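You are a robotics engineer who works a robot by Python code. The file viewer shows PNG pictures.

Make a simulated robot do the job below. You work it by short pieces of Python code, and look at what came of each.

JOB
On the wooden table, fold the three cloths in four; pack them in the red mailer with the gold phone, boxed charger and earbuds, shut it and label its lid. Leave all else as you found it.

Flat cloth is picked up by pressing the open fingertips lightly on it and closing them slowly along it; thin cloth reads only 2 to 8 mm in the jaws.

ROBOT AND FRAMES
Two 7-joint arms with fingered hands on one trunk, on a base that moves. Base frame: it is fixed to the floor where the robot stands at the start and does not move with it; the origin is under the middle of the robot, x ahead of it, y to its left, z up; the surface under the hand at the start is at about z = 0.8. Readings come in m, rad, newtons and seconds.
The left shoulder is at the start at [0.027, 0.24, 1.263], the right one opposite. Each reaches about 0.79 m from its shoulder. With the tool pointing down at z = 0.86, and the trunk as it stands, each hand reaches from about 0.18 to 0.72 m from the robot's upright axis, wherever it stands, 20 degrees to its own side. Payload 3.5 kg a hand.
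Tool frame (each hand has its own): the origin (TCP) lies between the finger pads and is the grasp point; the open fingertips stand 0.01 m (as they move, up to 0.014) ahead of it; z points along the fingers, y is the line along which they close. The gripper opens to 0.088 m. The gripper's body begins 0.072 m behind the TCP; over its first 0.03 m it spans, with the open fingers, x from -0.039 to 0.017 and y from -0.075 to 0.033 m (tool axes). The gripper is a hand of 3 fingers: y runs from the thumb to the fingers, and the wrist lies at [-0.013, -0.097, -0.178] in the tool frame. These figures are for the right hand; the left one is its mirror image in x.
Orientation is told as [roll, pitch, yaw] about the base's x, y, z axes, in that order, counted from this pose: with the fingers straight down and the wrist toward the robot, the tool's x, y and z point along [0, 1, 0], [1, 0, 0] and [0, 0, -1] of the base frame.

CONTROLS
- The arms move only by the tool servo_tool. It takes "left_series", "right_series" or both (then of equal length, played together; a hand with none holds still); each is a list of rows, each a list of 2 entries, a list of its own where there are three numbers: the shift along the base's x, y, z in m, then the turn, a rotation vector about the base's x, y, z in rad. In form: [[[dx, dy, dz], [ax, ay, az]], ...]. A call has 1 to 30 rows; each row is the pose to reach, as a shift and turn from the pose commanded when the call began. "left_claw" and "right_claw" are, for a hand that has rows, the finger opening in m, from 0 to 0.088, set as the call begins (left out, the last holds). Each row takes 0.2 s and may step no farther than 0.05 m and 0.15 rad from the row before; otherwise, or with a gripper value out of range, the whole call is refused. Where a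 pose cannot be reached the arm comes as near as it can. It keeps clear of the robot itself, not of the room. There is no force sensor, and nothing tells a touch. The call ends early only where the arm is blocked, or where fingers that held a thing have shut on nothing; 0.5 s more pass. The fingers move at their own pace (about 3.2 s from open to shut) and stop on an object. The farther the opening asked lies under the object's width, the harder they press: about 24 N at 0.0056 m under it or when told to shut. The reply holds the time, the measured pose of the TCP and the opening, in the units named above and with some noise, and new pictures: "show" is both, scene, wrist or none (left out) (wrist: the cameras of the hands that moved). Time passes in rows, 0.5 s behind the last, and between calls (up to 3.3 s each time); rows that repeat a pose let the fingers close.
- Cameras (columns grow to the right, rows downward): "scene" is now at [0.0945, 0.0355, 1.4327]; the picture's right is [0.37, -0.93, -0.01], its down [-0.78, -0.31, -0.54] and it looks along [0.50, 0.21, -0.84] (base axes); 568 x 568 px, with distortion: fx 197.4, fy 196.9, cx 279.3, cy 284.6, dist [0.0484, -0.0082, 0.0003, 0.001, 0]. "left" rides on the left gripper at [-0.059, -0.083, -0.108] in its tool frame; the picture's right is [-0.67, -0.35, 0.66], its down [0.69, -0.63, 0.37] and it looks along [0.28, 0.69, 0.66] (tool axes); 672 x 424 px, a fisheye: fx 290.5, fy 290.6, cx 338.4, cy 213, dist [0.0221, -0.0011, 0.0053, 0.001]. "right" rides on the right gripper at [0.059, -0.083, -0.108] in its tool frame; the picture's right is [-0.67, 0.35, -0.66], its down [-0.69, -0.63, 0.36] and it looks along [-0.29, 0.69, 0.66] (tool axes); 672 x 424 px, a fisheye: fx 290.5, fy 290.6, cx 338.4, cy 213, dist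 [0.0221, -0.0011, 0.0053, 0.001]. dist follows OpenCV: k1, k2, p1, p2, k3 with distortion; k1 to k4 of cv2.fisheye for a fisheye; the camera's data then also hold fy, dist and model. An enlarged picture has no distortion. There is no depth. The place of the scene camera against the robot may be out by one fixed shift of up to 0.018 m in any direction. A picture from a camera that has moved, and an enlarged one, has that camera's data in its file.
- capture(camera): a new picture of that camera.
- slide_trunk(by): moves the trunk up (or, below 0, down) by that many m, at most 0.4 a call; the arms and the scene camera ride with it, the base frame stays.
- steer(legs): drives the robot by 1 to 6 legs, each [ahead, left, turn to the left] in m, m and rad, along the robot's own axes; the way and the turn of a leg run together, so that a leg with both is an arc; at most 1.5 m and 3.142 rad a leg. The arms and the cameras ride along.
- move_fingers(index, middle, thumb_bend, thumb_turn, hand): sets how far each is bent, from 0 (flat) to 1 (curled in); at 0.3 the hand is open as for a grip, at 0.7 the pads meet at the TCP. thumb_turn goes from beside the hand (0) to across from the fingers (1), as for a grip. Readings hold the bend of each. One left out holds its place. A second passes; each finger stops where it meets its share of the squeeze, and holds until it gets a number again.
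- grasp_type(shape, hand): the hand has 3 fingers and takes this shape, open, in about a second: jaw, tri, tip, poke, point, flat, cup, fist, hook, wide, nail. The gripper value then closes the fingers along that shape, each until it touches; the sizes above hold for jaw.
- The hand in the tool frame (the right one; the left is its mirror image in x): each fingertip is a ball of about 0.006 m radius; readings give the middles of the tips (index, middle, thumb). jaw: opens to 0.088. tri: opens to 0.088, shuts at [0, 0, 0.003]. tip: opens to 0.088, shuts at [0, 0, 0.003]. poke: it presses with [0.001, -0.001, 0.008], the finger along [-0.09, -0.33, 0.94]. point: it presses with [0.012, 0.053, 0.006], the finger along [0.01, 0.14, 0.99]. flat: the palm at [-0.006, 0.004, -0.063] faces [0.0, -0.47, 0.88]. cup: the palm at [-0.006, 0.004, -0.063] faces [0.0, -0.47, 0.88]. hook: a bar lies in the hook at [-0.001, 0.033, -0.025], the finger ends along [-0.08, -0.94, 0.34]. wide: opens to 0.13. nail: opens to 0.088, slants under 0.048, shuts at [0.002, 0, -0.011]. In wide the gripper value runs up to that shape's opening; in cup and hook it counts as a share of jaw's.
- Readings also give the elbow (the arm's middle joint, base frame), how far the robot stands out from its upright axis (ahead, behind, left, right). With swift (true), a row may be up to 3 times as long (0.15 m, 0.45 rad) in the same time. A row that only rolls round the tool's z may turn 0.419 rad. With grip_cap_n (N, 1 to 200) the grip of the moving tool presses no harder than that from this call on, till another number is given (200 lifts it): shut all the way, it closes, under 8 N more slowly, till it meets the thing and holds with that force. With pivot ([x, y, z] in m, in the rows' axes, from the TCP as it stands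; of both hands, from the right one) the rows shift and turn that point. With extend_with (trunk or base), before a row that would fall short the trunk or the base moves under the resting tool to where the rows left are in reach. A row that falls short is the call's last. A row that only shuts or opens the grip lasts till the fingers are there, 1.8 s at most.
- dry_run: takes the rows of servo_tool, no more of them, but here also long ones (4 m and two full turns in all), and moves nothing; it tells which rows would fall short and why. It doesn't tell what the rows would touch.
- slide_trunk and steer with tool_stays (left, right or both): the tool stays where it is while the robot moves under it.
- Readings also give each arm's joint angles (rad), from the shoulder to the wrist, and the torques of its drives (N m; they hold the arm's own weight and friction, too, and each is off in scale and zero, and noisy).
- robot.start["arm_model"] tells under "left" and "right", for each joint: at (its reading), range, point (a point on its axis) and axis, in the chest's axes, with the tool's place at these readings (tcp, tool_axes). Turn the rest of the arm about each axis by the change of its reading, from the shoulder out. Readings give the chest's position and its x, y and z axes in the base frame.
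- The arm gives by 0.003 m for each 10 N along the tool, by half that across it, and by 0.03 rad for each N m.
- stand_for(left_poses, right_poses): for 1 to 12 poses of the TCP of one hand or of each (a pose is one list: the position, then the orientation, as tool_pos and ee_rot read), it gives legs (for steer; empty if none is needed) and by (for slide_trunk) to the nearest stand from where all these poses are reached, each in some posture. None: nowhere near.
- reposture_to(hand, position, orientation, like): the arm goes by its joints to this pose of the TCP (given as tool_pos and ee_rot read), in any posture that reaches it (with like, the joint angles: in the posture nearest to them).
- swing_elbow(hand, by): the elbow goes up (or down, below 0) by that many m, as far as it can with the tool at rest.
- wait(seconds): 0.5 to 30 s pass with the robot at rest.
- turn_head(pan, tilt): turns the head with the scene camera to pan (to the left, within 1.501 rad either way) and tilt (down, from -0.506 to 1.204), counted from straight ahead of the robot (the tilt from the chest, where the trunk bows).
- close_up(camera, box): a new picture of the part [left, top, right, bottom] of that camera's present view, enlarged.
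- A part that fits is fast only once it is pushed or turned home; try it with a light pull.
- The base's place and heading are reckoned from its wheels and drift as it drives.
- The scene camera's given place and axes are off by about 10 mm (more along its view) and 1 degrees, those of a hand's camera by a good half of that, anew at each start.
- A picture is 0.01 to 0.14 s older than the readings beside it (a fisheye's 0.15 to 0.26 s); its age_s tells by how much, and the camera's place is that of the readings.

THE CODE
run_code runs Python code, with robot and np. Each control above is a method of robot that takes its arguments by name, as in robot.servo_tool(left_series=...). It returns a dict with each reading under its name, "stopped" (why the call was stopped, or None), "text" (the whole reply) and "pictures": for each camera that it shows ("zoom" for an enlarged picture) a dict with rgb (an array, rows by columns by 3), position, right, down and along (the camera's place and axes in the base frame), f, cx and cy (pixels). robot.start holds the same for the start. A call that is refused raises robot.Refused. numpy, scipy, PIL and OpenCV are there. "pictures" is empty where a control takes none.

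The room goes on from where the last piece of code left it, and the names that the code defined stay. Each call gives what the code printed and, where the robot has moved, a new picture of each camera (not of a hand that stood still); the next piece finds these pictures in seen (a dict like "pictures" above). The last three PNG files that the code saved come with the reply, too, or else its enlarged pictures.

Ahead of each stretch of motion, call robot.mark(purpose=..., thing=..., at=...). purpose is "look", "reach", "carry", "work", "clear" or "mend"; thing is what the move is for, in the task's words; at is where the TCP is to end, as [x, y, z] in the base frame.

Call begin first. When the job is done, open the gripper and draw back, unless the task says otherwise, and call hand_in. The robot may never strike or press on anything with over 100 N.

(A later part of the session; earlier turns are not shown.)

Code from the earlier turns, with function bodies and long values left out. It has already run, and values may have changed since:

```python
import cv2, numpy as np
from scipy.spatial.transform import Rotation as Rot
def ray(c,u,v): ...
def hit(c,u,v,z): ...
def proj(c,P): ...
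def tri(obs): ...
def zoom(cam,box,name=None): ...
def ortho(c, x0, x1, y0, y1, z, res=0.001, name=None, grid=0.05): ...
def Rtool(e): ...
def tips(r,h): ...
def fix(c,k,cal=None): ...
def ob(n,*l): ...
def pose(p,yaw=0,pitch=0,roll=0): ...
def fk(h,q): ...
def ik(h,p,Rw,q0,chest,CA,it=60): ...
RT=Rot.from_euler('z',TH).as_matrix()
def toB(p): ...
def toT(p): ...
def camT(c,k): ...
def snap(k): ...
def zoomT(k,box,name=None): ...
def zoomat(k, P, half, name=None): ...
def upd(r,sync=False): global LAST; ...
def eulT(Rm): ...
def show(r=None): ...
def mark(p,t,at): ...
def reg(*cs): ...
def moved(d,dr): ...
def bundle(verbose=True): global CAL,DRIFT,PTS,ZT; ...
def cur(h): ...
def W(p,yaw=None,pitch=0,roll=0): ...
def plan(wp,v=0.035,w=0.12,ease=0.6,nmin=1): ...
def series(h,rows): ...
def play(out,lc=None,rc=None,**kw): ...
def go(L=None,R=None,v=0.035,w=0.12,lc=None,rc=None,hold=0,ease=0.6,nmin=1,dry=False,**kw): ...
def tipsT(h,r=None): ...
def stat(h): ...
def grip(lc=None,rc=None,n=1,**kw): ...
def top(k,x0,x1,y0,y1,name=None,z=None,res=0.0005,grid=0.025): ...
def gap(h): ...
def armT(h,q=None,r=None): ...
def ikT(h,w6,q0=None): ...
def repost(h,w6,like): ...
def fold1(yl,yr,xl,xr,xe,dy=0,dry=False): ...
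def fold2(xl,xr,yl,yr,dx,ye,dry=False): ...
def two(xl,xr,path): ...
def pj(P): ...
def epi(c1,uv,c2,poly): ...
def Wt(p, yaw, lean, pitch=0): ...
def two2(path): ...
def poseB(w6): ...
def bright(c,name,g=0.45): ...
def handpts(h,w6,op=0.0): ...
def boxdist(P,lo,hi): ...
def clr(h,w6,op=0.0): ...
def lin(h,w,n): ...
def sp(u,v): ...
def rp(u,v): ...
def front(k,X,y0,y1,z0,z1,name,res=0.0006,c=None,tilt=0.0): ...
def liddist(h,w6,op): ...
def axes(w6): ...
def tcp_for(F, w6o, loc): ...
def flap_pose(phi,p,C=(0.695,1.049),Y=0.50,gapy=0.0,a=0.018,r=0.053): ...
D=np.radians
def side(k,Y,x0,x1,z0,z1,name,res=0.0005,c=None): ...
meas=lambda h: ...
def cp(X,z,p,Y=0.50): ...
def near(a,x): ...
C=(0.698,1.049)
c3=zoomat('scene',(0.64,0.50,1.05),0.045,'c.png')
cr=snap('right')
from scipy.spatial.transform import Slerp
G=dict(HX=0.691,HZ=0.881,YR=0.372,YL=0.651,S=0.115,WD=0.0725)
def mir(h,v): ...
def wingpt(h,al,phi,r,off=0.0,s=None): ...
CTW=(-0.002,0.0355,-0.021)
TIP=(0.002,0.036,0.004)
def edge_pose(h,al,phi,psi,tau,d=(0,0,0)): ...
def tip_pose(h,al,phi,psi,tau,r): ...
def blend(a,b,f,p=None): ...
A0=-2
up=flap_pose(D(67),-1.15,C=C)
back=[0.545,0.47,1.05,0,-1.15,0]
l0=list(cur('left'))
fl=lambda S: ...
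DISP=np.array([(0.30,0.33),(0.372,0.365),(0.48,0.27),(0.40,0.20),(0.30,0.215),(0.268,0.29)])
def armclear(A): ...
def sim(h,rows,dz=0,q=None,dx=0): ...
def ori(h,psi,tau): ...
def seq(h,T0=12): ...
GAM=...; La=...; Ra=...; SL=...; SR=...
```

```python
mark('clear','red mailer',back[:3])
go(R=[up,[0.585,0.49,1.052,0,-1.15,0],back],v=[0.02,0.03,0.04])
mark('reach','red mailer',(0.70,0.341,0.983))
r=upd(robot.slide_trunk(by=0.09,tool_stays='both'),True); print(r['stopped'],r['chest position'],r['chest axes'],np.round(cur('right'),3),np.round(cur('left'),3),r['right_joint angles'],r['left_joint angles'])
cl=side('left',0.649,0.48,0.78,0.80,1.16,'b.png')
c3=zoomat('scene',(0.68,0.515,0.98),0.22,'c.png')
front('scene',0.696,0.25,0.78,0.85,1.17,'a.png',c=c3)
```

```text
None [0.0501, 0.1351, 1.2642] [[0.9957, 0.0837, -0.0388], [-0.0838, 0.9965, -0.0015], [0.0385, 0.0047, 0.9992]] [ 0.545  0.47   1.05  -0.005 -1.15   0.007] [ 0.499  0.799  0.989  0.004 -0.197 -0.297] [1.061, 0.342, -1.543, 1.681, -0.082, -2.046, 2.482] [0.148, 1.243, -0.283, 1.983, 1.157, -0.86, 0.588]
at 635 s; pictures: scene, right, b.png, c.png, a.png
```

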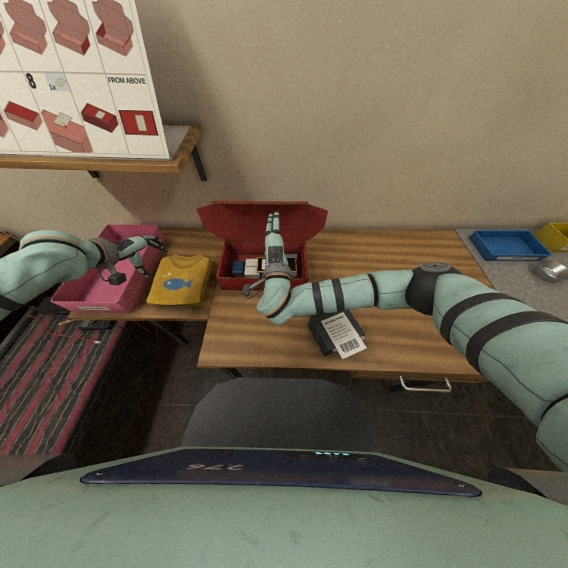

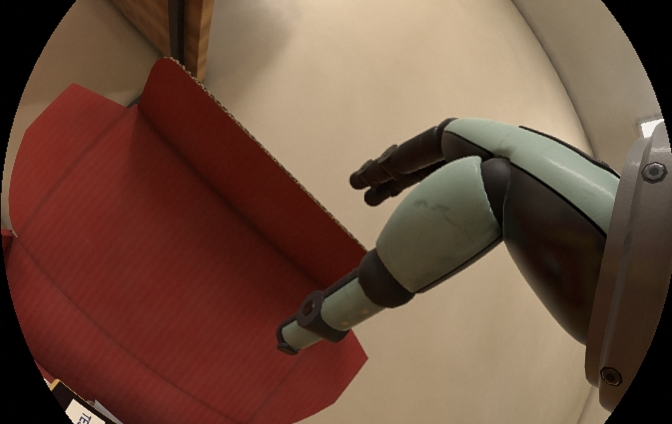

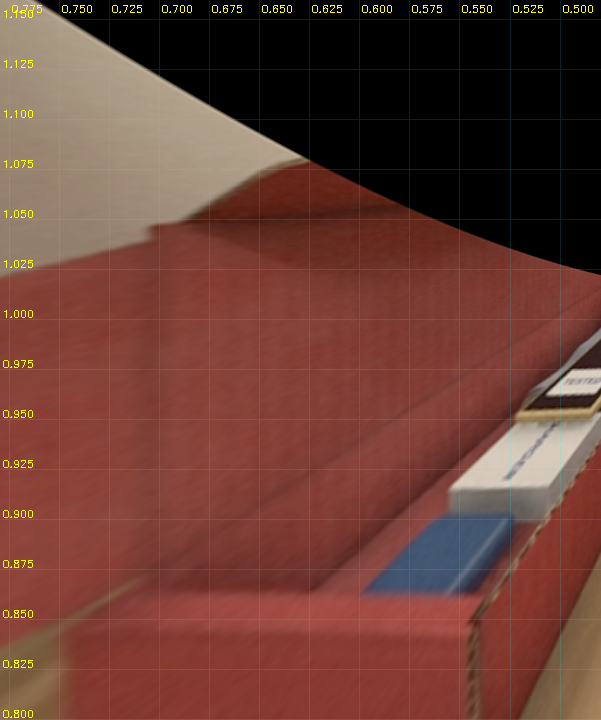

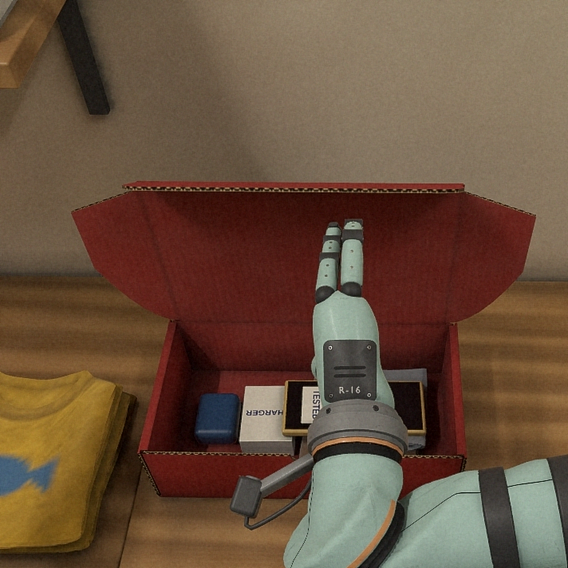

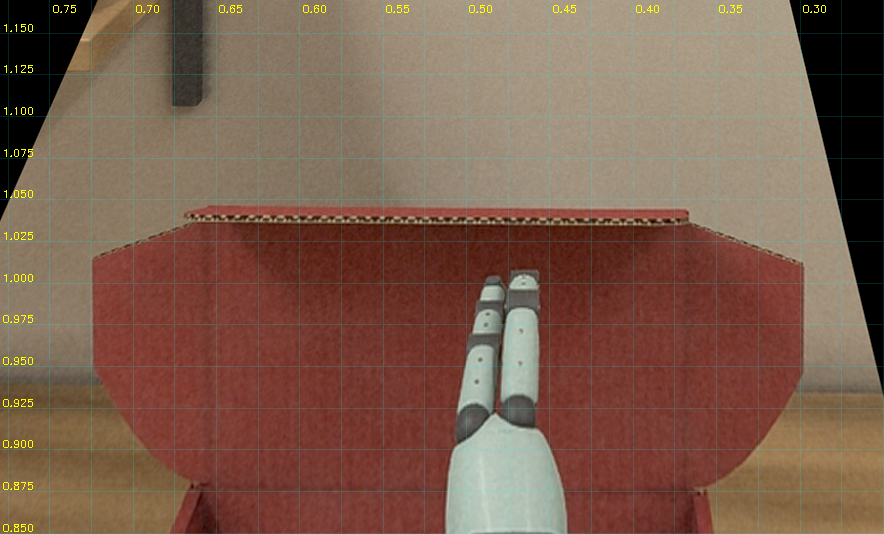

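```python
SHEET=zoomT('scene',[0,0,180,170],'a.png')
GAM=0; G['S']=0.107; A0=0
SR=seq('right',18); SL=seq('left',18)
r0=list(cur('right')); l0=list(cur('left'))
Ra=[blend(r0,SR[0],0.3,(0.55,0.41,1.03)),blend(r0,SR[0],0.65,(0.575,0.345,1.005)),SR[0]]; La=[blend(l0,SL[0],f) for f in (0.3,0.65)]+[SL[0]]
o=plan({'right':Ra+fl(SR),'left':La+fl(SL)})
s={h:sim(h,o[h]) for h in o}
print({h:(round(min(x[0] for x in s[h]),3),round(max(x[1] for x in s[h]),4),round(max(x[2][6] for x in s[h]),2),round(min(x[3][2] for x in s[h]),3)) for h in s})
for h in s:
    for x,w in list(zip(s[h],o[h]))[::3]: print(h[0],np.round(w,2),np.round(x[2],2),np.round(x[3],2),round(x[0],3))
t=go(R=Ra+fl(SR),L=La+fl(SL),dry=True)
```

```text
{'right': (np.float64(0.058), np.float64(0.0169), np.float64(2.97), np.float64(0.982)), 'left': (np.float64(0.133), np.float64(0.0003), np.float64(2.57), np.float64(0.974))}
r [ 0.55  0.47  1.05  0.07 -1.14 -0.06] [ 1.05  0.35 -1.53  1.68 -0.08 -2.04  2.5 ] [0.33 0.18 1.12] 0.12
r [ 0.55  0.45  1.04  0.34 -1.08 -0.32] [ 1.    0.39 -1.48  1.72 -0.09 -2.03  2.59] [0.32 0.16 1.11] 0.115
r [ 0.55  0.42  1.03  0.63 -0.97 -0.6 ] [ 0.92  0.43 -1.43  1.74 -0.12 -2.    2.73] [0.31 0.14 1.09] 0.106
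r [ 0.55  0.39  1.02  0.85 -0.82 -0.8 ] [ 0.85  0.49 -1.36  1.77 -0.13 -1.95  2.89] [0.29 0.12 1.09] 0.096
r [ 0.57  0.36  1.01  1.01 -0.61 -0.94] [ 0.72  0.53 -1.21  1.78 -0.2  -1.78  2.97] [0.26 0.1  1.07] 0.09
r [ 0.59  0.33  1.    1.14 -0.33 -1.03] [ 0.56  0.49 -0.95  1.74 -0.29 -1.51  2.97] [0.23 0.1  1.04] 0.092
r [ 0.63  0.31  0.99  1.25 -0.03 -1.08] [ 0.52  0.39 -0.7   1.6  -0.27 -1.23  2.97] [0.22 0.13 1.02] 0.086
r [ 0.7   0.34  0.98  1.26  0.   -1.17] [ 0.66  0.14 -0.55  1.2  -0.46 -1.1   2.97] [0.26 0.2  1.03] 0.089
r [ 0.68  0.34  0.98  1.26  0.   -1.52] [ 0.69 -0.37  0.16  0.98 -1.3  -1.08  2.97] [0.23 0.34 1.05] 0.098
r [ 0.65  0.36  0.98  1.26  0.   -1.17] [ 0.39 -0.32 -0.04  1.39 -0.93 -0.73  2.42] [0.17 0.31 1.  ] 0.073
r [ 0.63  0.36  0.99  1.26  0.   -0.84] [ 0.32 -0.05 -0.22  1.57 -0.27 -0.66  2.01] [0.16 0.24 0.98] 0.058
r [ 0.61  0.37  0.99  1.25  0.   -0.54] [ 0.39  0.32 -0.43  1.59  0.23 -0.55  1.88] [0.19 0.14 1.  ] 0.076
r [ 0.61  0.37  0.99  1.23  0.   -0.26] [ 0.62  0.65 -0.78  1.5   0.61 -0.24  1.76] [0.24 0.06 1.07] 0.1
r [ 0.58  0.37  0.97  1.18  0.   -0.09] [ 0.81  0.82 -1.15  1.48  0.72  0.01  1.72] [0.27 0.03 1.13] 0.098
r [ 0.55  0.37  0.93  1.05  0.   -0.09] [ 0.67  0.8  -1.04  1.57  0.65 -0.19  1.68] [0.24 0.03 1.1 ] 0.075
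l [ 0.5   0.8   0.99 -0.02 -0.21 -0.26] [ 0.15  1.22 -0.28  1.96  1.14 -0.85  0.61] [0.12 0.97 1.16] 0.292
l [ 0.52  0.79  0.99 -0.14 -0.28 -0.14] [ 0.14  1.13 -0.24  1.94  1.06 -0.82  0.72] [0.12 0.96 1.13] 0.276
l [ 0.53  0.78  0.99 -0.3  -0.33  0.04] [ 0.13  0.99 -0.19  1.91  0.95 -0.81  0.86] [0.12 0.94 1.1 ] 0.25
l [ 0.56  0.77  0.99 -0.51 -0.33  0.26] [ 0.14  0.81 -0.13  1.87  0.82 -0.83  1.03] [0.12 0.9  1.06] 0.218
l [ 0.58  0.75  0.99 -0.75 -0.3   0.53] [ 0.16  0.57 -0.05  1.82  0.62 -0.82  1.2 ] [0.13 0.85 1.02] 0.18
l [ 0.61  0.73  0.99 -1.   -0.21  0.8 ] [ 0.19  0.28  0.07  1.76  0.36 -0.75  1.35] [0.14 0.77 0.98] 0.147
l [ 0.64  0.72  0.99 -1.23 -0.02  1.06] [ 0.28 -0.06  0.25  1.66  0.05 -0.64  1.52] [0.16 0.67 0.98] 0.135
l [ 0.7   0.68  0.98 -1.26  0.    1.17] [ 0.53 -0.25  0.46  1.37 -0.4  -0.45  1.63] [0.22 0.61 1.01] 0.155
l [ 0.68  0.68  0.98 -1.26  0.    1.52] [ 0.59 -0.37  0.47  1.28 -1.29 -0.69  2.57] [0.22 0.57 1.03] 0.17
l [ 0.65  0.67  0.98 -1.26  0.    1.17] [ 0.33 -0.22  0.21  1.57 -0.45 -0.59  1.87] [0.17 0.62 0.99] 0.14
l [ 0.63  0.66  0.99 -1.26  0.    0.84] [ 0.24  0.18 -0.04  1.66  0.19 -0.61  1.7 ] [0.15 0.74 0.98] 0.136
l [ 0.61  0.66  0.99 -1.25  0.    0.54] [ 0.3   0.61 -0.32  1.61  0.66 -0.4   1.58] [0.17 0.85 1.03] 0.172
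l [ 0.61  0.65  0.99 -1.23  0.    0.26] [ 0.75  1.06 -1.15  1.47  0.99  0.19  1.52] [0.24 0.92 1.16] 0.183
l [ 0.58  0.65  0.97 -1.18  0.    0.09] [ 0.97  1.11 -1.53  1.42  0.73  0.46  1.72] [0.27 0.91 1.2 ] 0.177
l [ 0.55  0.65  0.93 -1.05  0.    0.09] [ 0.84  1.13 -1.42  1.52  0.8   0.27  1.56] [0.24 0.92 1.18] 0.16
45 rows: right hand would fall short: row 17 (row 17: the arm would meet the robot's body; short by 0.004 m and 0.07 rad; another posture of the arm reaches the last pose; with extend_with the robot looks for a place from which the rows are in reach)
left fingertips at the last pose, as now bent (base frame): [[0.595, 0.389, 0.912], [0.595, 0.398, 0.9], [0.509, 0.378, 0.909]]
right fingertips at the last pose, as now bent (base frame): [[0.629, 0.107, 0.912], [0.63, 0.1, 0.9], [0.53, 0.103, 0.909]]
at 635 s; pictures: scene, a.png
```

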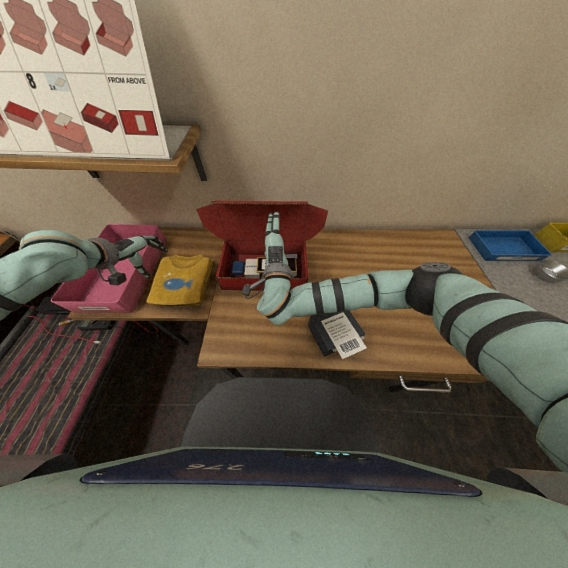

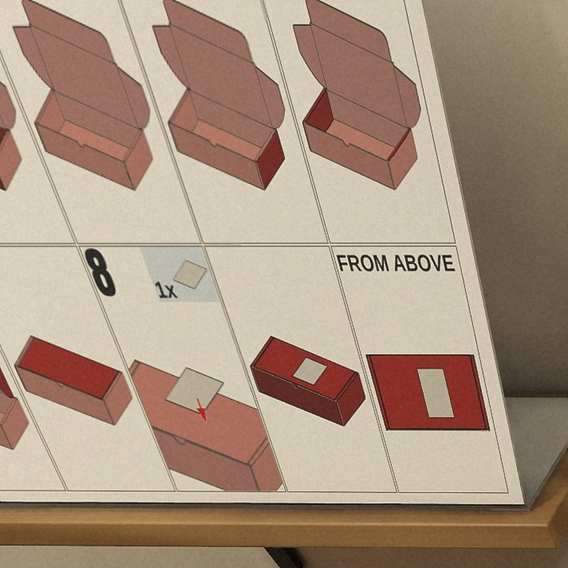

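```python
CTW=(-0.002,0.031,-0.020); TIP=(0.002,0.031,0.004); OP=0.05
def seq(h,T0=18):
    pre=edge_pose(h,A0,0,31,T0,d=(-0.045,-0.028,0.005))
    near_=edge_pose(h,A0,0,30,T0,d=(-0.004,-0.009,0))
    B=[edge_pose(h,A0,0,29,T0),edge_pose(h,0,10,19,T0),edge_pose(h,0,19,10,T0)]
    Cc=[edge_pose(h,0,32,18,T0),edge_pose(h,0,44,30,T0),tip_pose(h,1,62,48,max(T0,17),0.047),tip_pose(h,2,78,66,max(T0,19),0.045),tip_pose(h,3,96,82,max(T0,20),0.042)]
    Dd=[tip_pose(h,a,97,85,max(t,T0),0.042) for a,t in [(15,22),(30,26),(43,30),(55,33)]]
    return pre,near_,B,Cc,Dd
for g in (10,18):
    GAM=D(g); SR=seq('right'); SL=seq('left')
    Ra=[blend(r0,SR[0],0.3,(0.55,0.41,1.03)),blend(r0,SR[0],0.65,(0.575,0.345,1.005)),SR[0]]; La=[blend(l0,SL[0],f) for f in (0.3,0.65)]+[SL[0]]
    o=plan({'right':Ra+fl(SR),'left':La+fl(SL)}); s={h:sim(h,o[h]) for h in o}
    print(g,{h:(round(min(x[0] for x in s[h]),3),round(max(x[1] for x in s[h]),4),round(max(x[2][6] for x in s[h]),2),round(min(x[3][2] for x in s[h]),3)) for h in s})
    t=go(R=Ra+fl(SR),L=La+fl(SL),dry=True)
    for w in [SR[1]]+SR[2]: print('thumb',np.round(np.array(w[:3])+axes(w)@[0,-0.031,0.003],4),'index',np.round(np.array(w[:3])+axes(w)@[0.005,0.031,0.004],4),'middle',np.round(np.array(w[:3])+axes(w)@[-0.009,0.031,0.004],4),'cam',np.round(np.array(w[:3])+axes(w)@[0.063,-0.091,-0.116],3))
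```

```text
10 {'right': (np.float64(0.057), np.float64(0.0003), np.float64(2.97), np.float64(0.994)), 'left': (np.float64(0.128), np.float64(0.0099), np.float64(2.27), np.float64(0.975))}
40 rows: every row is in reach
left fingertips at the last pose, as now bent (base frame): [[0.599, 0.389, 0.911], [0.599, 0.399, 0.899], [0.513, 0.379, 0.908]]
right fingertips at the last pose, as now bent (base frame): [[0.634, 0.107, 0.912], [0.635, 0.101, 0.899], [0.535, 0.103, 0.908]]
thumb [0.6739 0.3533 0.9725] index [0.709  0.304  0.9871] middle [0.7065 0.2998 0.974 ] cam [0.555 0.365 1.058]
thumb [0.679  0.3625 0.9725] index [0.7132 0.3127 0.9871] middle [0.7107 0.3085 0.974 ] cam [0.56  0.377 1.058]
thumb [0.6775 0.3647 0.9725] index [0.7026 0.3097 0.9871] middle [0.6994 0.306  0.974 ] cam [0.563 0.399 1.058]
thumb [0.6765 0.3669 0.9725] index [0.6927 0.3087 0.9871] middle [0.6889 0.3055 0.974 ] cam [0.569 0.419 1.058]
18 {'right': (np.float64(0.053), np.float64(0.0003), np.float64(2.97), np.float64(0.997)), 'left': (np.float64(0.124), np.float64(0.0844), np.float64(1.05), np.float64(0.974))}
39 rows: every row is in reach
left fingertips at the last pose, as now bent (base frame): [[0.599, 0.389, 0.911], [0.599, 0.399, 0.899], [0.513, 0.379, 0.908]]
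right fingertips at the last pose, as now bent (base frame): [[0.634, 0.107, 0.912], [0.635, 0.101, 0.899], [0.535, 0.103, 0.908]]
thumb [0.6725 0.3504 0.9645] index [0.7085 0.3048 0.9869] middle [0.7071 0.299  0.9743] cam [0.547 0.366 1.041]
thumb [0.6776 0.3596 0.9645] index [0.7127 0.3135 0.9869] middle [0.7112 0.3077 0.9743] cam [0.553 0.378 1.041]
thumb [0.6756 0.3622 0.9645] index [0.7022 0.3106 0.9869] middle [0.6997 0.3051 0.9743] cam [0.556 0.402 1.041]
thumb [0.6743 0.3647 0.9645] index [0.6925 0.3096 0.9869] middle [0.6892 0.3046 0.9743] cam [0.562 0.423 1.041]
at 635 s; pictures: scene
```

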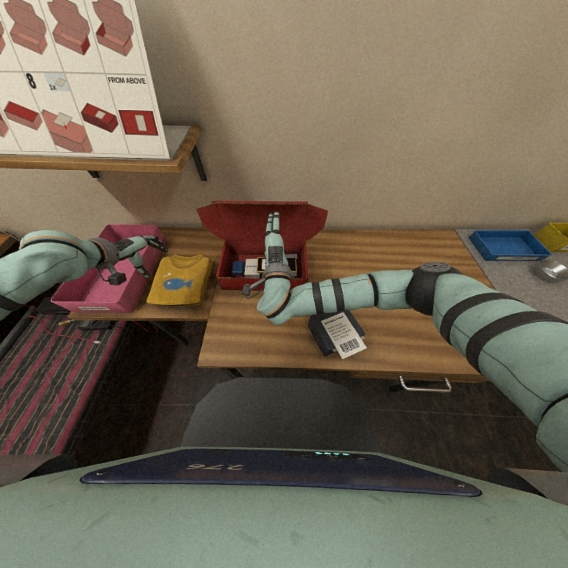

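```python
GAM=D(10); SR=seq('right'); SL=seq('left')
Ra=[blend(r0,SR[0],0.3,(0.55,0.41,1.03)),blend(r0,SR[0],0.65,(0.575,0.345,1.005)),SR[0]]; La=[blend(l0,SL[0],f) for f in (0.3,0.65)]+[SL[0]]
mark('reach','red mailer',SR[2][0][:3])
go(R=Ra,L=La,rc=OP,lc=OP,v=0.035,w=0.13)
for h in ('right','left'): stat(h); print(tipsT(h),toT(LAST[h+'_elbow']),LAST[h+'_joint angles'])
ca=zoomat('right',(0.69,0.335,0.98),0.07,'a.png')
cb=zoomat('left',(0.69,0.69,0.98),0.07,'b.png')
c3=zoomat('scene',(0.68,0.515,0.98),0.22,'c.png')
```

```text
z cmd 0.9837 meas 0.9844 w 0.0496 tips [[0.0055, 0.0293, 0.0047], [-0.0089, 0.0316, 0.0027], [-0.0004, -0.0306, 0.0028]] tau [7.58, 1.72, 3.6, 3.72, -0.34, -0.02, -0.16] eul [ 1.251 -0.153 -0.979]
[[0.6673 0.2874 0.9926]
 [0.6643 0.2803 0.98  ]
 [0.6316 0.3339 0.9785]] [0.2159 0.1215 1.02  ] [0.496, 0.4, -0.658, 1.527, -0.449, -0.981, 2.854]
z cmd 0.9837 meas 0.9855 w 0.0498 tips [[-0.0049, 0.0315, 0.0031], [0.009, 0.0313, 0.0035], [0.0002, -0.0323, 0.0033]] tau [8.56, 2.29, -1.09, 5.63, 0.15, 0.32, -0.09] eul [-1.255 -0.171  0.979]
[[0.668  0.7387 0.9945]
 [0.6659 0.7427 0.9813]
 [0.6323 0.688  0.9788]] [0.1627 0.6844 0.977 ] [0.286, -0.019, 0.251, 1.573, 0.185, -0.429, 1.206]
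at 639 s; pictures: scene, right, left, a.png, b.png, c.png
```

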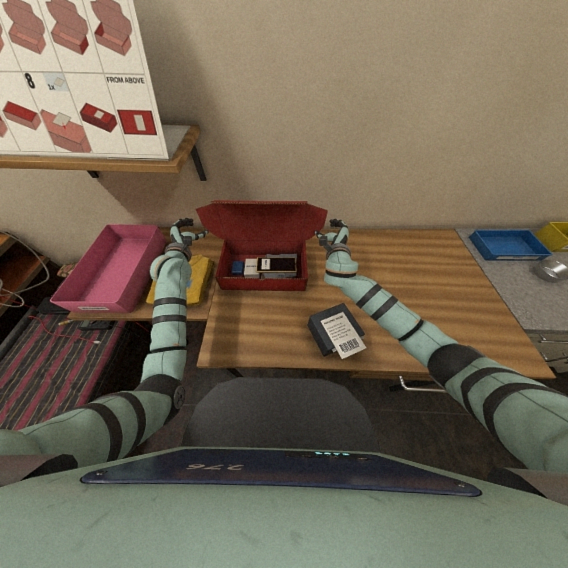

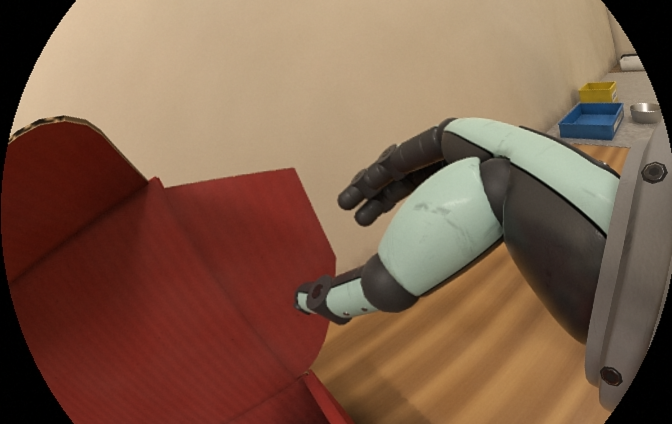

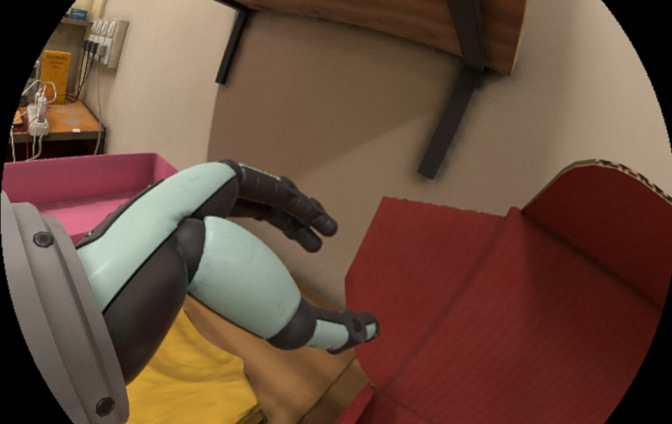

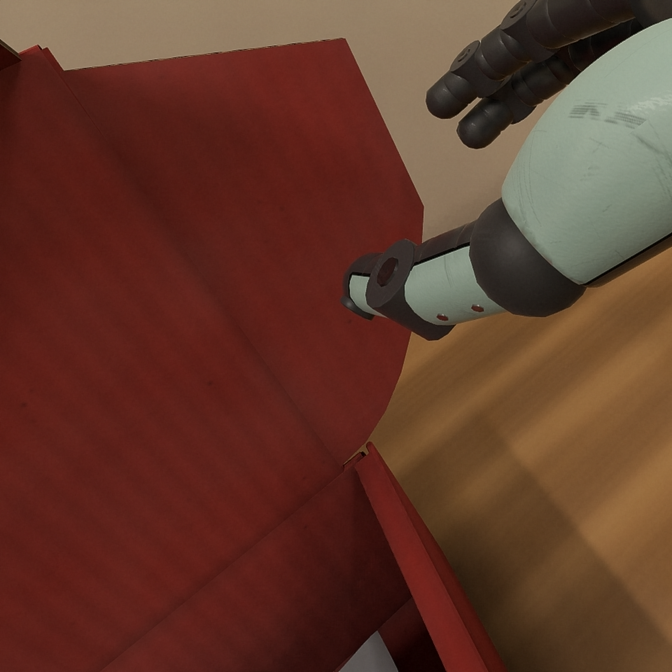

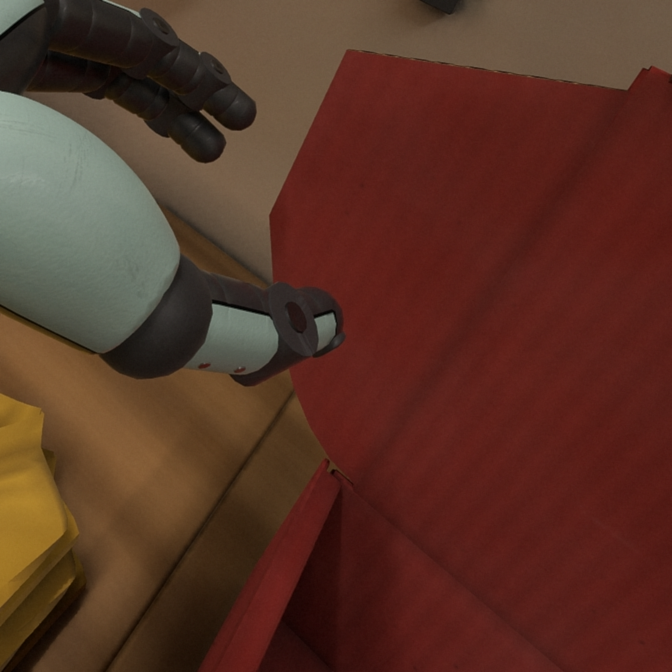

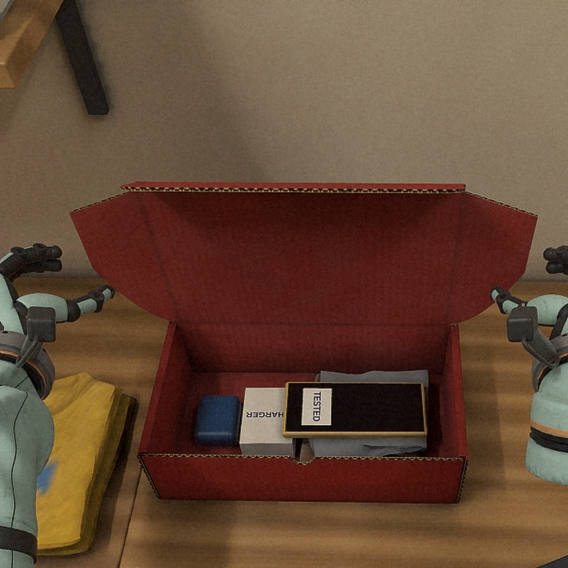

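```python
for n,c_,a,s_ in [('R tip',ca,(345,39),(537,215)),('R low',ca,(423,207),(526,270)),('R hinge',ca,(345,467),(447,324)),('L tip',cb,(347,50),(69,213)),('L low',cb,(270,213),(93,269)),('L hinge',cb,(353,485),(177,322))]:
    P,e=tri([(c_,*a),(c3,*s_)]); print(n,np.round(P,4),round(e[0],4))
def hitX(c,u,v,X):
    d=ray(c,u,v); p=np.array(c['position']); return p+d*(X-p[0])/d[0]
print('R root',np.round(hitX(ca,64,70,0.691),4),'crease',np.round(hitX(ca,185,250,0.691),4),'L root',np.round(hitX(cb,628,89,0.691),4),'crease',np.round(hitX(cb,490,292,0.691),4))
print('walls',np.round(hit(ca,356,466,0.883),4),np.round(hit(ca,372,445,0.883),4),np.round(hit(cb,341,481,0.883),4),np.round(hit(cb,326,459,0.883),4))
print('front corners',[np.round(hit(c3,*p,0.883),4) for p in [(138,454),(468,458)]])
```

```text
R tip [0.6856 0.3007 1.0198] 0.0006
R low [0.6916 0.2986 0.9531] 0.0005
R hinge [0.6943 0.3684 0.8785] 0.0004
L tip [0.6891 0.7223 1.02  ] 0.0009
L low [0.6905 0.7222 0.9565] 0.0015
L hinge [0.6911 0.6554 0.8848] 0.0009
R root [0.691  0.3678 1.0445] crease [0.691  0.3692 0.9864] L root [0.691  0.6562 1.0449] crease [0.691  0.6552 0.9776]
walls [0.6876 0.3643 0.883 ] [0.6903 0.3563 0.883 ] [0.692 0.659 0.883] [0.6952 0.6665 0.883 ]
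front corners [array([0.5201, 0.6661, 0.883 ]), array([0.5167, 0.3589, 0.883 ])]
at 639 s; pictures: none, as the robot has not moved
```

```python
G.update(HX=0.690,HZ=0.882,YR=0.3685,YL=0.655,WD=0.068)
def seq(h,T0=18):
    near_=edge_pose(h,0,0,29,T0,d=(-0.004,-0.009,0))
    B=[edge_pose(h,0,0,27,T0),edge_pose(h,0,10,16,T0),edge_pose(h,0,20,7,T0)]
    Cc=[edge_pose(h,0,32,17,T0),edge_pose(h,0,44,30,T0),tip_pose(h,1,62,48,max(T0,17),0.044),tip_pose(h,2,78,66,max(T0,19),0.042),tip_pose(h,3,96,82,max(T0,20),0.040)]
    Dd=[tip_pose(h,a,97,85,max(t,T0),0.040) for a,t in [(15,22),(30,26),(43,30),(55,33)]]
    return None,near_,B,Cc,Dd
SR=seq('right'); SL=seq('left')
t=go(R=fl(SR),L=fl(SL),dry=True,w=0.06)
t1=go(R=[SR[1]]+SR[2],L=[SL[1]]+SL[2],dry=True,v=0.015,w=0.06)
def lidlook():
    global ca,cb,c3
    for h in ('right','left'): stat(h); print(np.round(tipsT(h),4).tolist(),np.round(toT(LAST[h+'_elbow']),3))
    ca=zoomat('right',cur('right')[:3],0.06,'a.png'); cb=zoomat('left',cur('left')[:3],0.06,'b.png'); c3=zoomat('scene',(0.65,0.515,0.96),0.22,'c.png')
if 'every row' in t1:
    go(R=[SR[1]]+SR[2][:1],L=[SL[1]]+SL[2][:1],v=0.015,w=0.06)
    mark('work','red mailer',SR[4][-1][:3])
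    go(R=SR[2][1:],L=SL[2][1:],v=0.015,w=0.07)
    lidlook()
```

```text
39 rows: every row is in reach
left fingertips at the last pose, as now bent (base frame): [[0.588, 0.394, 0.915], [0.587, 0.401, 0.903], [0.526, 0.384, 0.91]]
right fingertips at the last pose, as now bent (base frame): [[0.615, 0.105, 0.913], [0.616, 0.097, 0.902], [0.554, 0.101, 0.91]]
11 rows: every row is in reach
left fingertips at the last pose, as now bent (base frame): [[0.694, 0.462, 0.99], [0.69, 0.465, 0.977], [0.688, 0.401, 0.975]]
right fingertips at the last pose, as now bent (base frame): [[0.734, 0.058, 0.989], [0.73, 0.054, 0.976], [0.716, 0.115, 0.974]]
z cmd 0.9796 meas 0.9797 w 0.0506 tips [[0.0057, 0.0324, 0.0026], [-0.0089, 0.0316, 0.0027], [0.0002, -0.0323, 0.0024]] tau [9.29, -4.23, -0.64, 4.61, -0.58, 0.23, -0.17] eul [ 1.248 -0.162 -1.388]
[[0.6914, 0.3069, 0.9894], [0.6872, 0.3046, 0.9756], [0.678, 0.3685, 0.9739]] [0.236 0.274 1.026]
z cmd 0.9796 meas 0.9813 w 0.0504 tips [[-0.0041, 0.0321, 0.0036], [0.009, 0.0313, 0.0035], [0.0002, -0.0323, 0.0033]] tau [11.64, -0.94, -1.63, 5.95, -0.37, 0.39, -0.11] eul [-1.258 -0.168  1.393]
[[0.6921, 0.7177, 0.9894], [0.6883, 0.7197, 0.977], [0.6794, 0.6562, 0.9747]] [0.212 0.686 1.   ]
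at 643 s; pictures: scene, right, left, a.png, b.png, c.png
```

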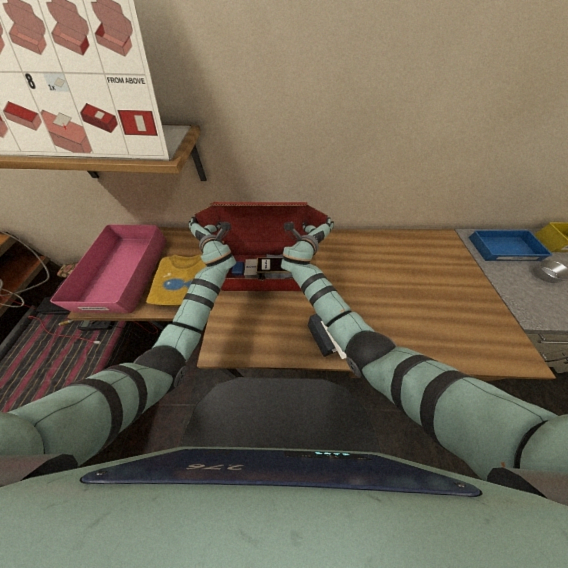

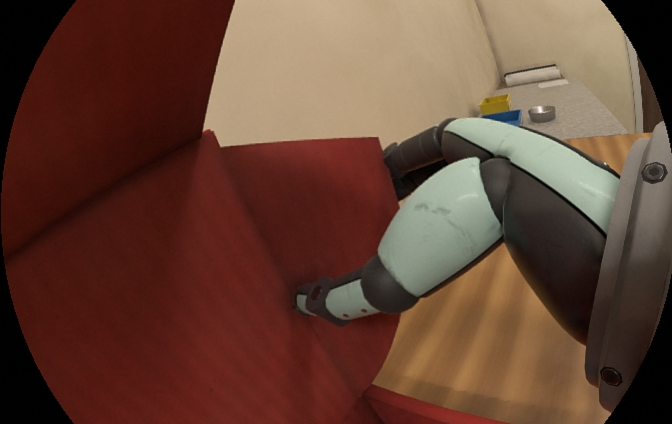

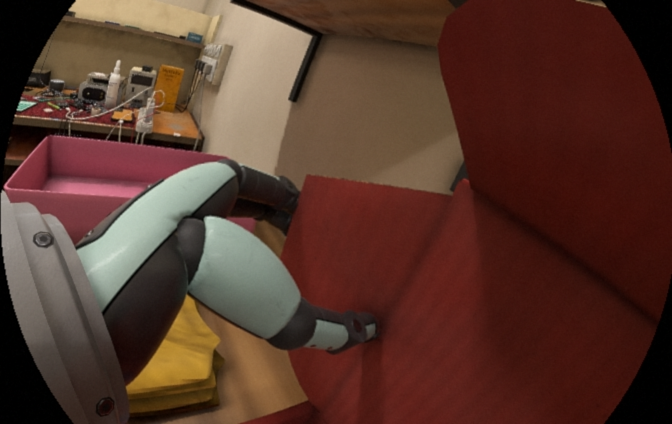

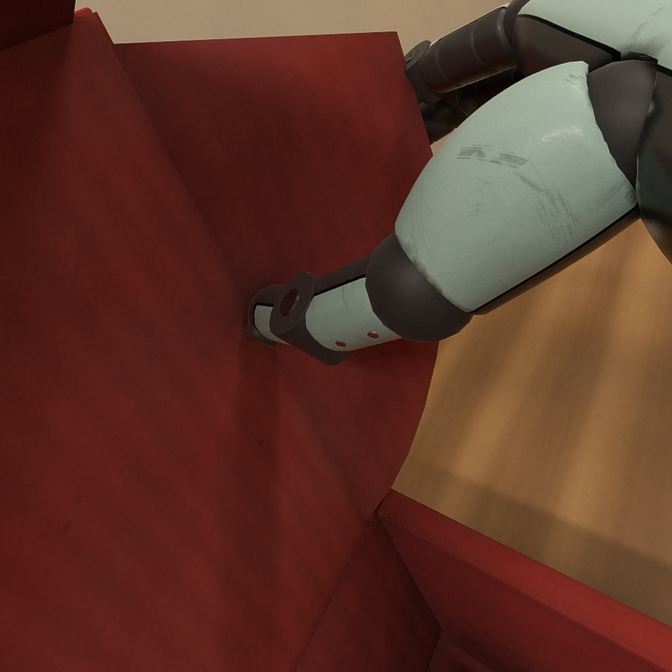

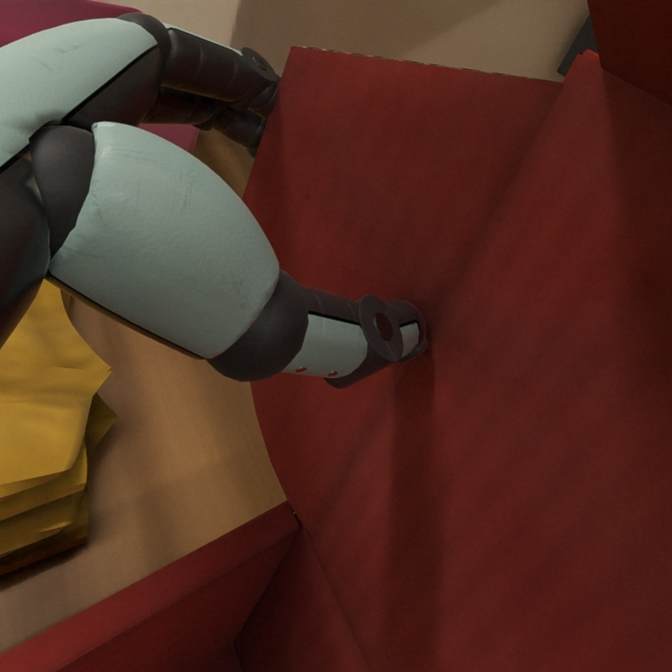

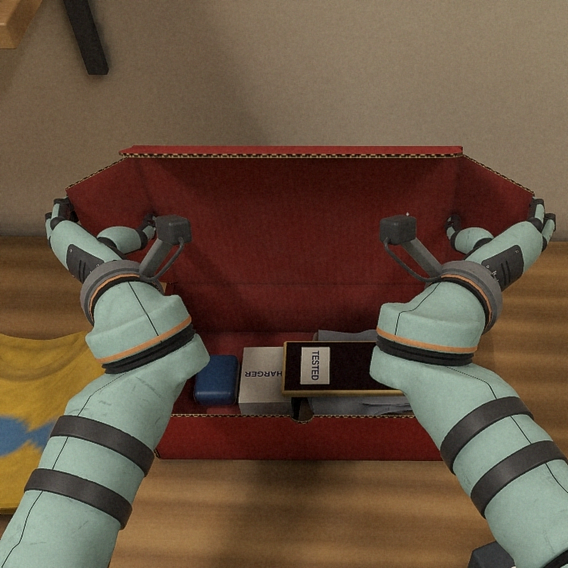

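```python
def hitY(c,u,v,Y):
    d=ray(c,u,v); p=np.array(c['position']); return p+d*(Y-p[1])/d[1]
def hitZ(c,u,v,z): return hit(c,u,v,z)
PR=tri([(ca,397,31),(c3,533,192)]); PL=tri([(cb,291,46),(c3,66,189)]); print(PR,PL)
print(hitY(ca,115,44,0.368),hitY(cb,561,81,0.656))
```

```text
(array([0.6621, 0.3053, 1.0191]), [0.0005651599596544689, 0.0005651599596545172]) (array([0.6654, 0.7187, 1.0197]), [0.00043234660186979647, 0.0004323466018697752])
[0.6817 0.368  1.0435] [0.682  0.656  1.0443]
at 643 s; pictures: none, as the robot has not moved
```

```python
go(R=SR[3][:3],L=SL[3][:3],v=0.015,w=0.09)
lidlook()
```

```text
z cmd 0.9846 meas 0.9846 w 0.0492 tips [[0.0059, 0.0313, 0.0024], [-0.0089, 0.0316, 0.0027], [0.0004, -0.0307, 0.0017]] tau [8.02, 0.88, 2.24, 5.13, -0.09, 0.55, -0.22] eul [ 1.253 -0.093 -0.705]
[[0.652, 0.3409, 0.9923], [0.6504, 0.3366, 0.9783], [0.6038, 0.3788, 0.9816]] [0.201 0.124 1.011]
z cmd 0.9846 meas 0.9857 w 0.0496 tips [[-0.0053, 0.0299, 0.0025], [0.009, 0.0313, 0.0035], [0.0002, -0.0323, 0.0033]] tau [9.36, 5.21, 2.34, 5.51, 0.02, 0.51, -0.18] eul [-1.26  -0.096  0.705]
[[0.6516, 0.6828, 0.9928], [0.6515, 0.6871, 0.9791], [0.6042, 0.6437, 0.9814]] [0.174 0.851 1.032]
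at 646 s; pictures: scene, right, left, a.png, b.png, c.png
```

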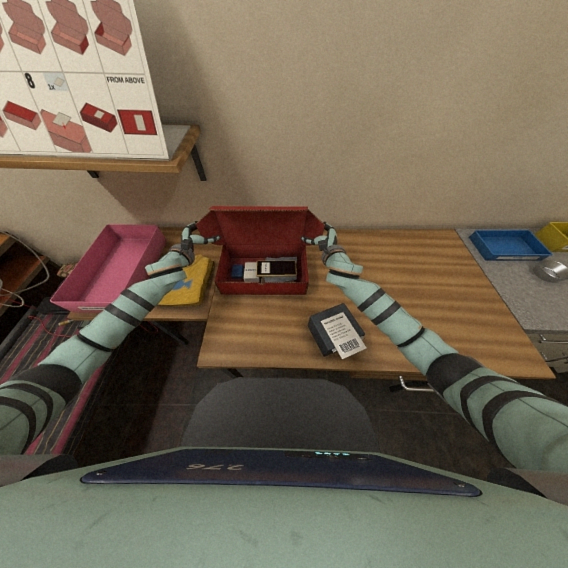

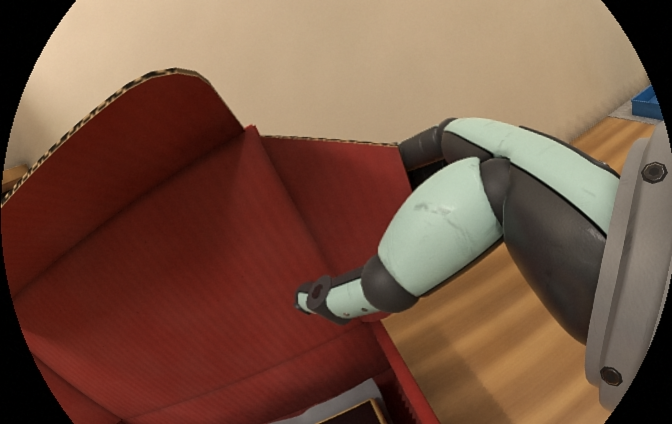

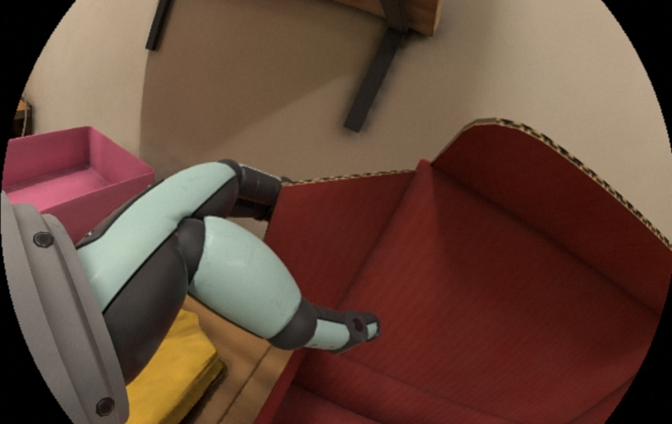

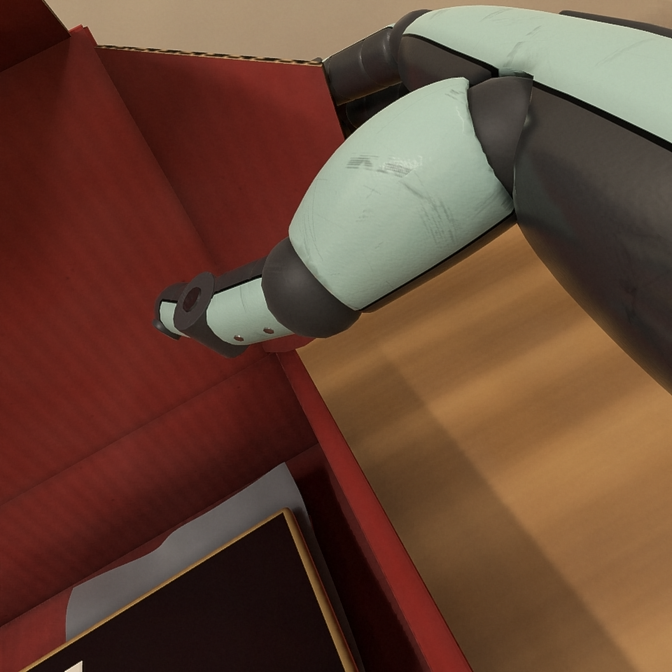

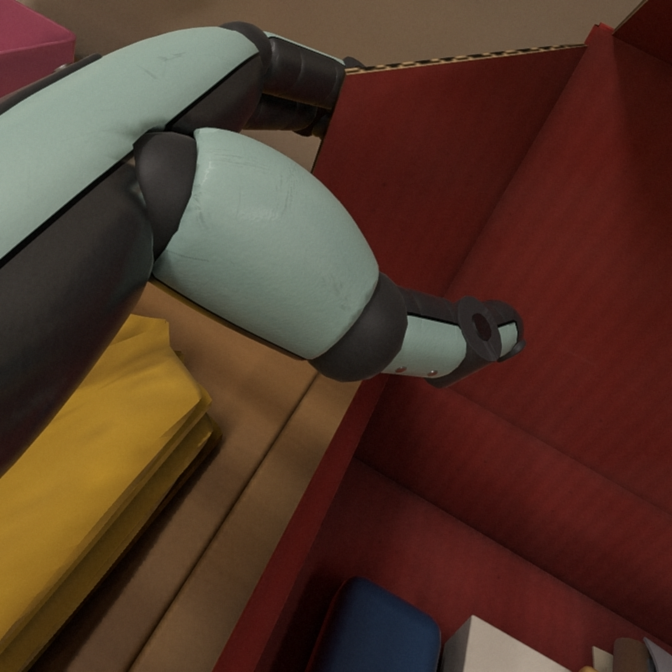

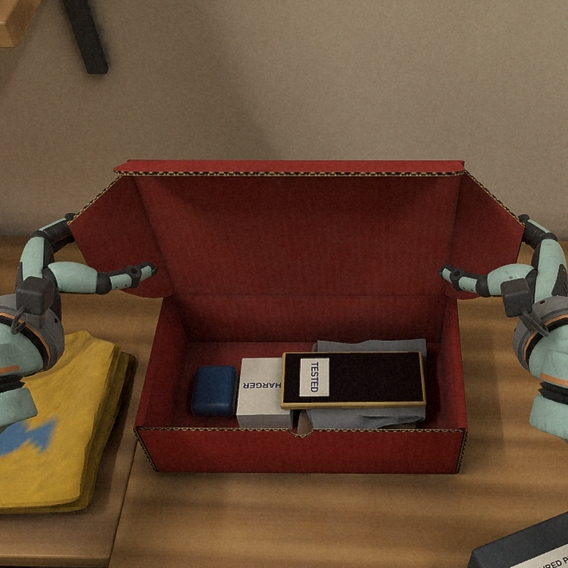

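```python
print('tips',tri([(ca,321,63),(c3,525,228)]),tri([(cb,345,71),(c3,68,226)]))
print('roots',hitY(ca,98,46,0.368),hitY(cb,585,45,0.656))
print('front corners',[np.round(hit(c3,*p,0.883),4) for p in [(134,428),(467,430)]],'bottom',[np.round(hit(c3,*p,0.8),4) for p in [(156,472),(460,473)]])
print('back corners',[np.round(hit(c3,*p,0.883),4) for p in [(163,298),(457,299)]])
top('scene',0.46,0.72,0.33,0.70,'a.png',z=0.883,res=0.0005)
```

```text
tips (array([0.615 , 0.318 , 1.0193]), [0.00020505484309740003, 0.00020505484309755724]) (array([0.6187, 0.7069, 1.0183]), [0.0011199095132209307, 0.0011199095132208015])
roots [0.6709 0.368  1.0428] [0.6574 0.656  1.0441]
front corners [array([0.5017, 0.6656, 0.883 ]), array([0.5008, 0.3588, 0.883 ])] bottom [array([0.5029, 0.6666, 0.8   ]), array([0.5032, 0.356 , 0.8   ])]
back corners [array([0.6656, 0.6656, 0.883 ]), array([0.6649, 0.3575, 0.883 ])]
at 646 s; pictures: a.png
```

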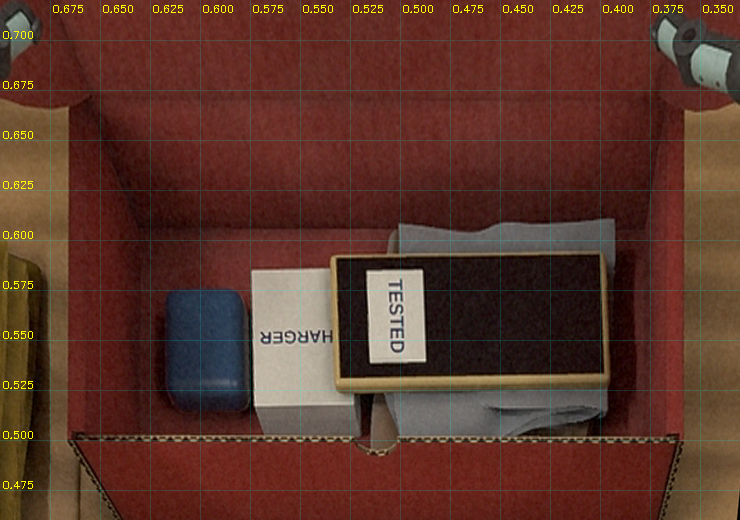

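```python
G.update(HX=0.674)
print(np.round(tip_pose('right',4.5,42,48,18,0.029),4),np.round(cur('right'),4))
def cs2(h): return [tip_pose(h,4.5,57,57,18,0.028),tip_pose(h,5,75,69,19,0.0255),tip_pose(h,6,94,80,20,0.023)]
print(np.round(cs2('right'),4))
t=go(R=cs2('right'),L=cs2('left'),dry=True,v=0.012,w=0.08)
if 'every row' in t:
    go(R=cs2('right'),L=cs2('left'),v=0.012,w=0.08)
    lidlook()
```

```text
[ 0.6254  0.3584  0.9838  1.255  -0.0996 -0.7006] [ 0.6264  0.3577  0.9846  1.255  -0.0996 -0.7006]
[[ 0.6177  0.3595  0.9844  1.2559 -0.0664 -0.5544]
 [ 0.6115  0.3614  0.9853  1.2391 -0.022  -0.3589]
 [ 0.6082  0.3636  0.9854  1.2217  0.     -0.1745]]
8 rows: every row is in reach
left fingertips at the last pose, as now bent (base frame): [[0.647, 0.403, 0.991], [0.647, 0.408, 0.978], [0.587, 0.388, 0.986]]
right fingertips at the last pose, as now bent (base frame): [[0.677, 0.107, 0.991], [0.676, 0.101, 0.977], [0.615, 0.108, 0.986]]
z cmd 0.9854 meas 0.9863 w 0.0492 tips [[0.0059, 0.0313, 0.0024], [-0.0088, 0.0324, 0.0028], [0.0004, -0.0307, 0.0017]] tau [9.05, 3.92, 4.86, 2.63, -0.03, 0.47, -0.13] eul [ 1.223  0.004 -0.182]
[[0.6402, 0.3612, 0.9909], [0.6404, 0.3565, 0.9769], [0.5787, 0.37, 0.9862]] [0.265 0.038 1.118]
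z cmd 0.9854 meas 0.9871 w 0.0504 tips [[-0.0049, 0.0304, 0.0029], [0.0089, 0.0312, 0.0033], [0.0002, -0.0323, 0.0033]] tau [10.61, 6.96, 3.91, 2.73, -0.04, 0.66, -0.12] eul [-1.222 -0.005  0.178]
[[0.6397, 0.6635, 0.9909], [0.6398, 0.668, 0.9778], [0.5778, 0.6538, 0.9856]] [0.237 0.915 1.152]
at 648 s; pictures: scene, right, left, a.png, b.png, c.png
```

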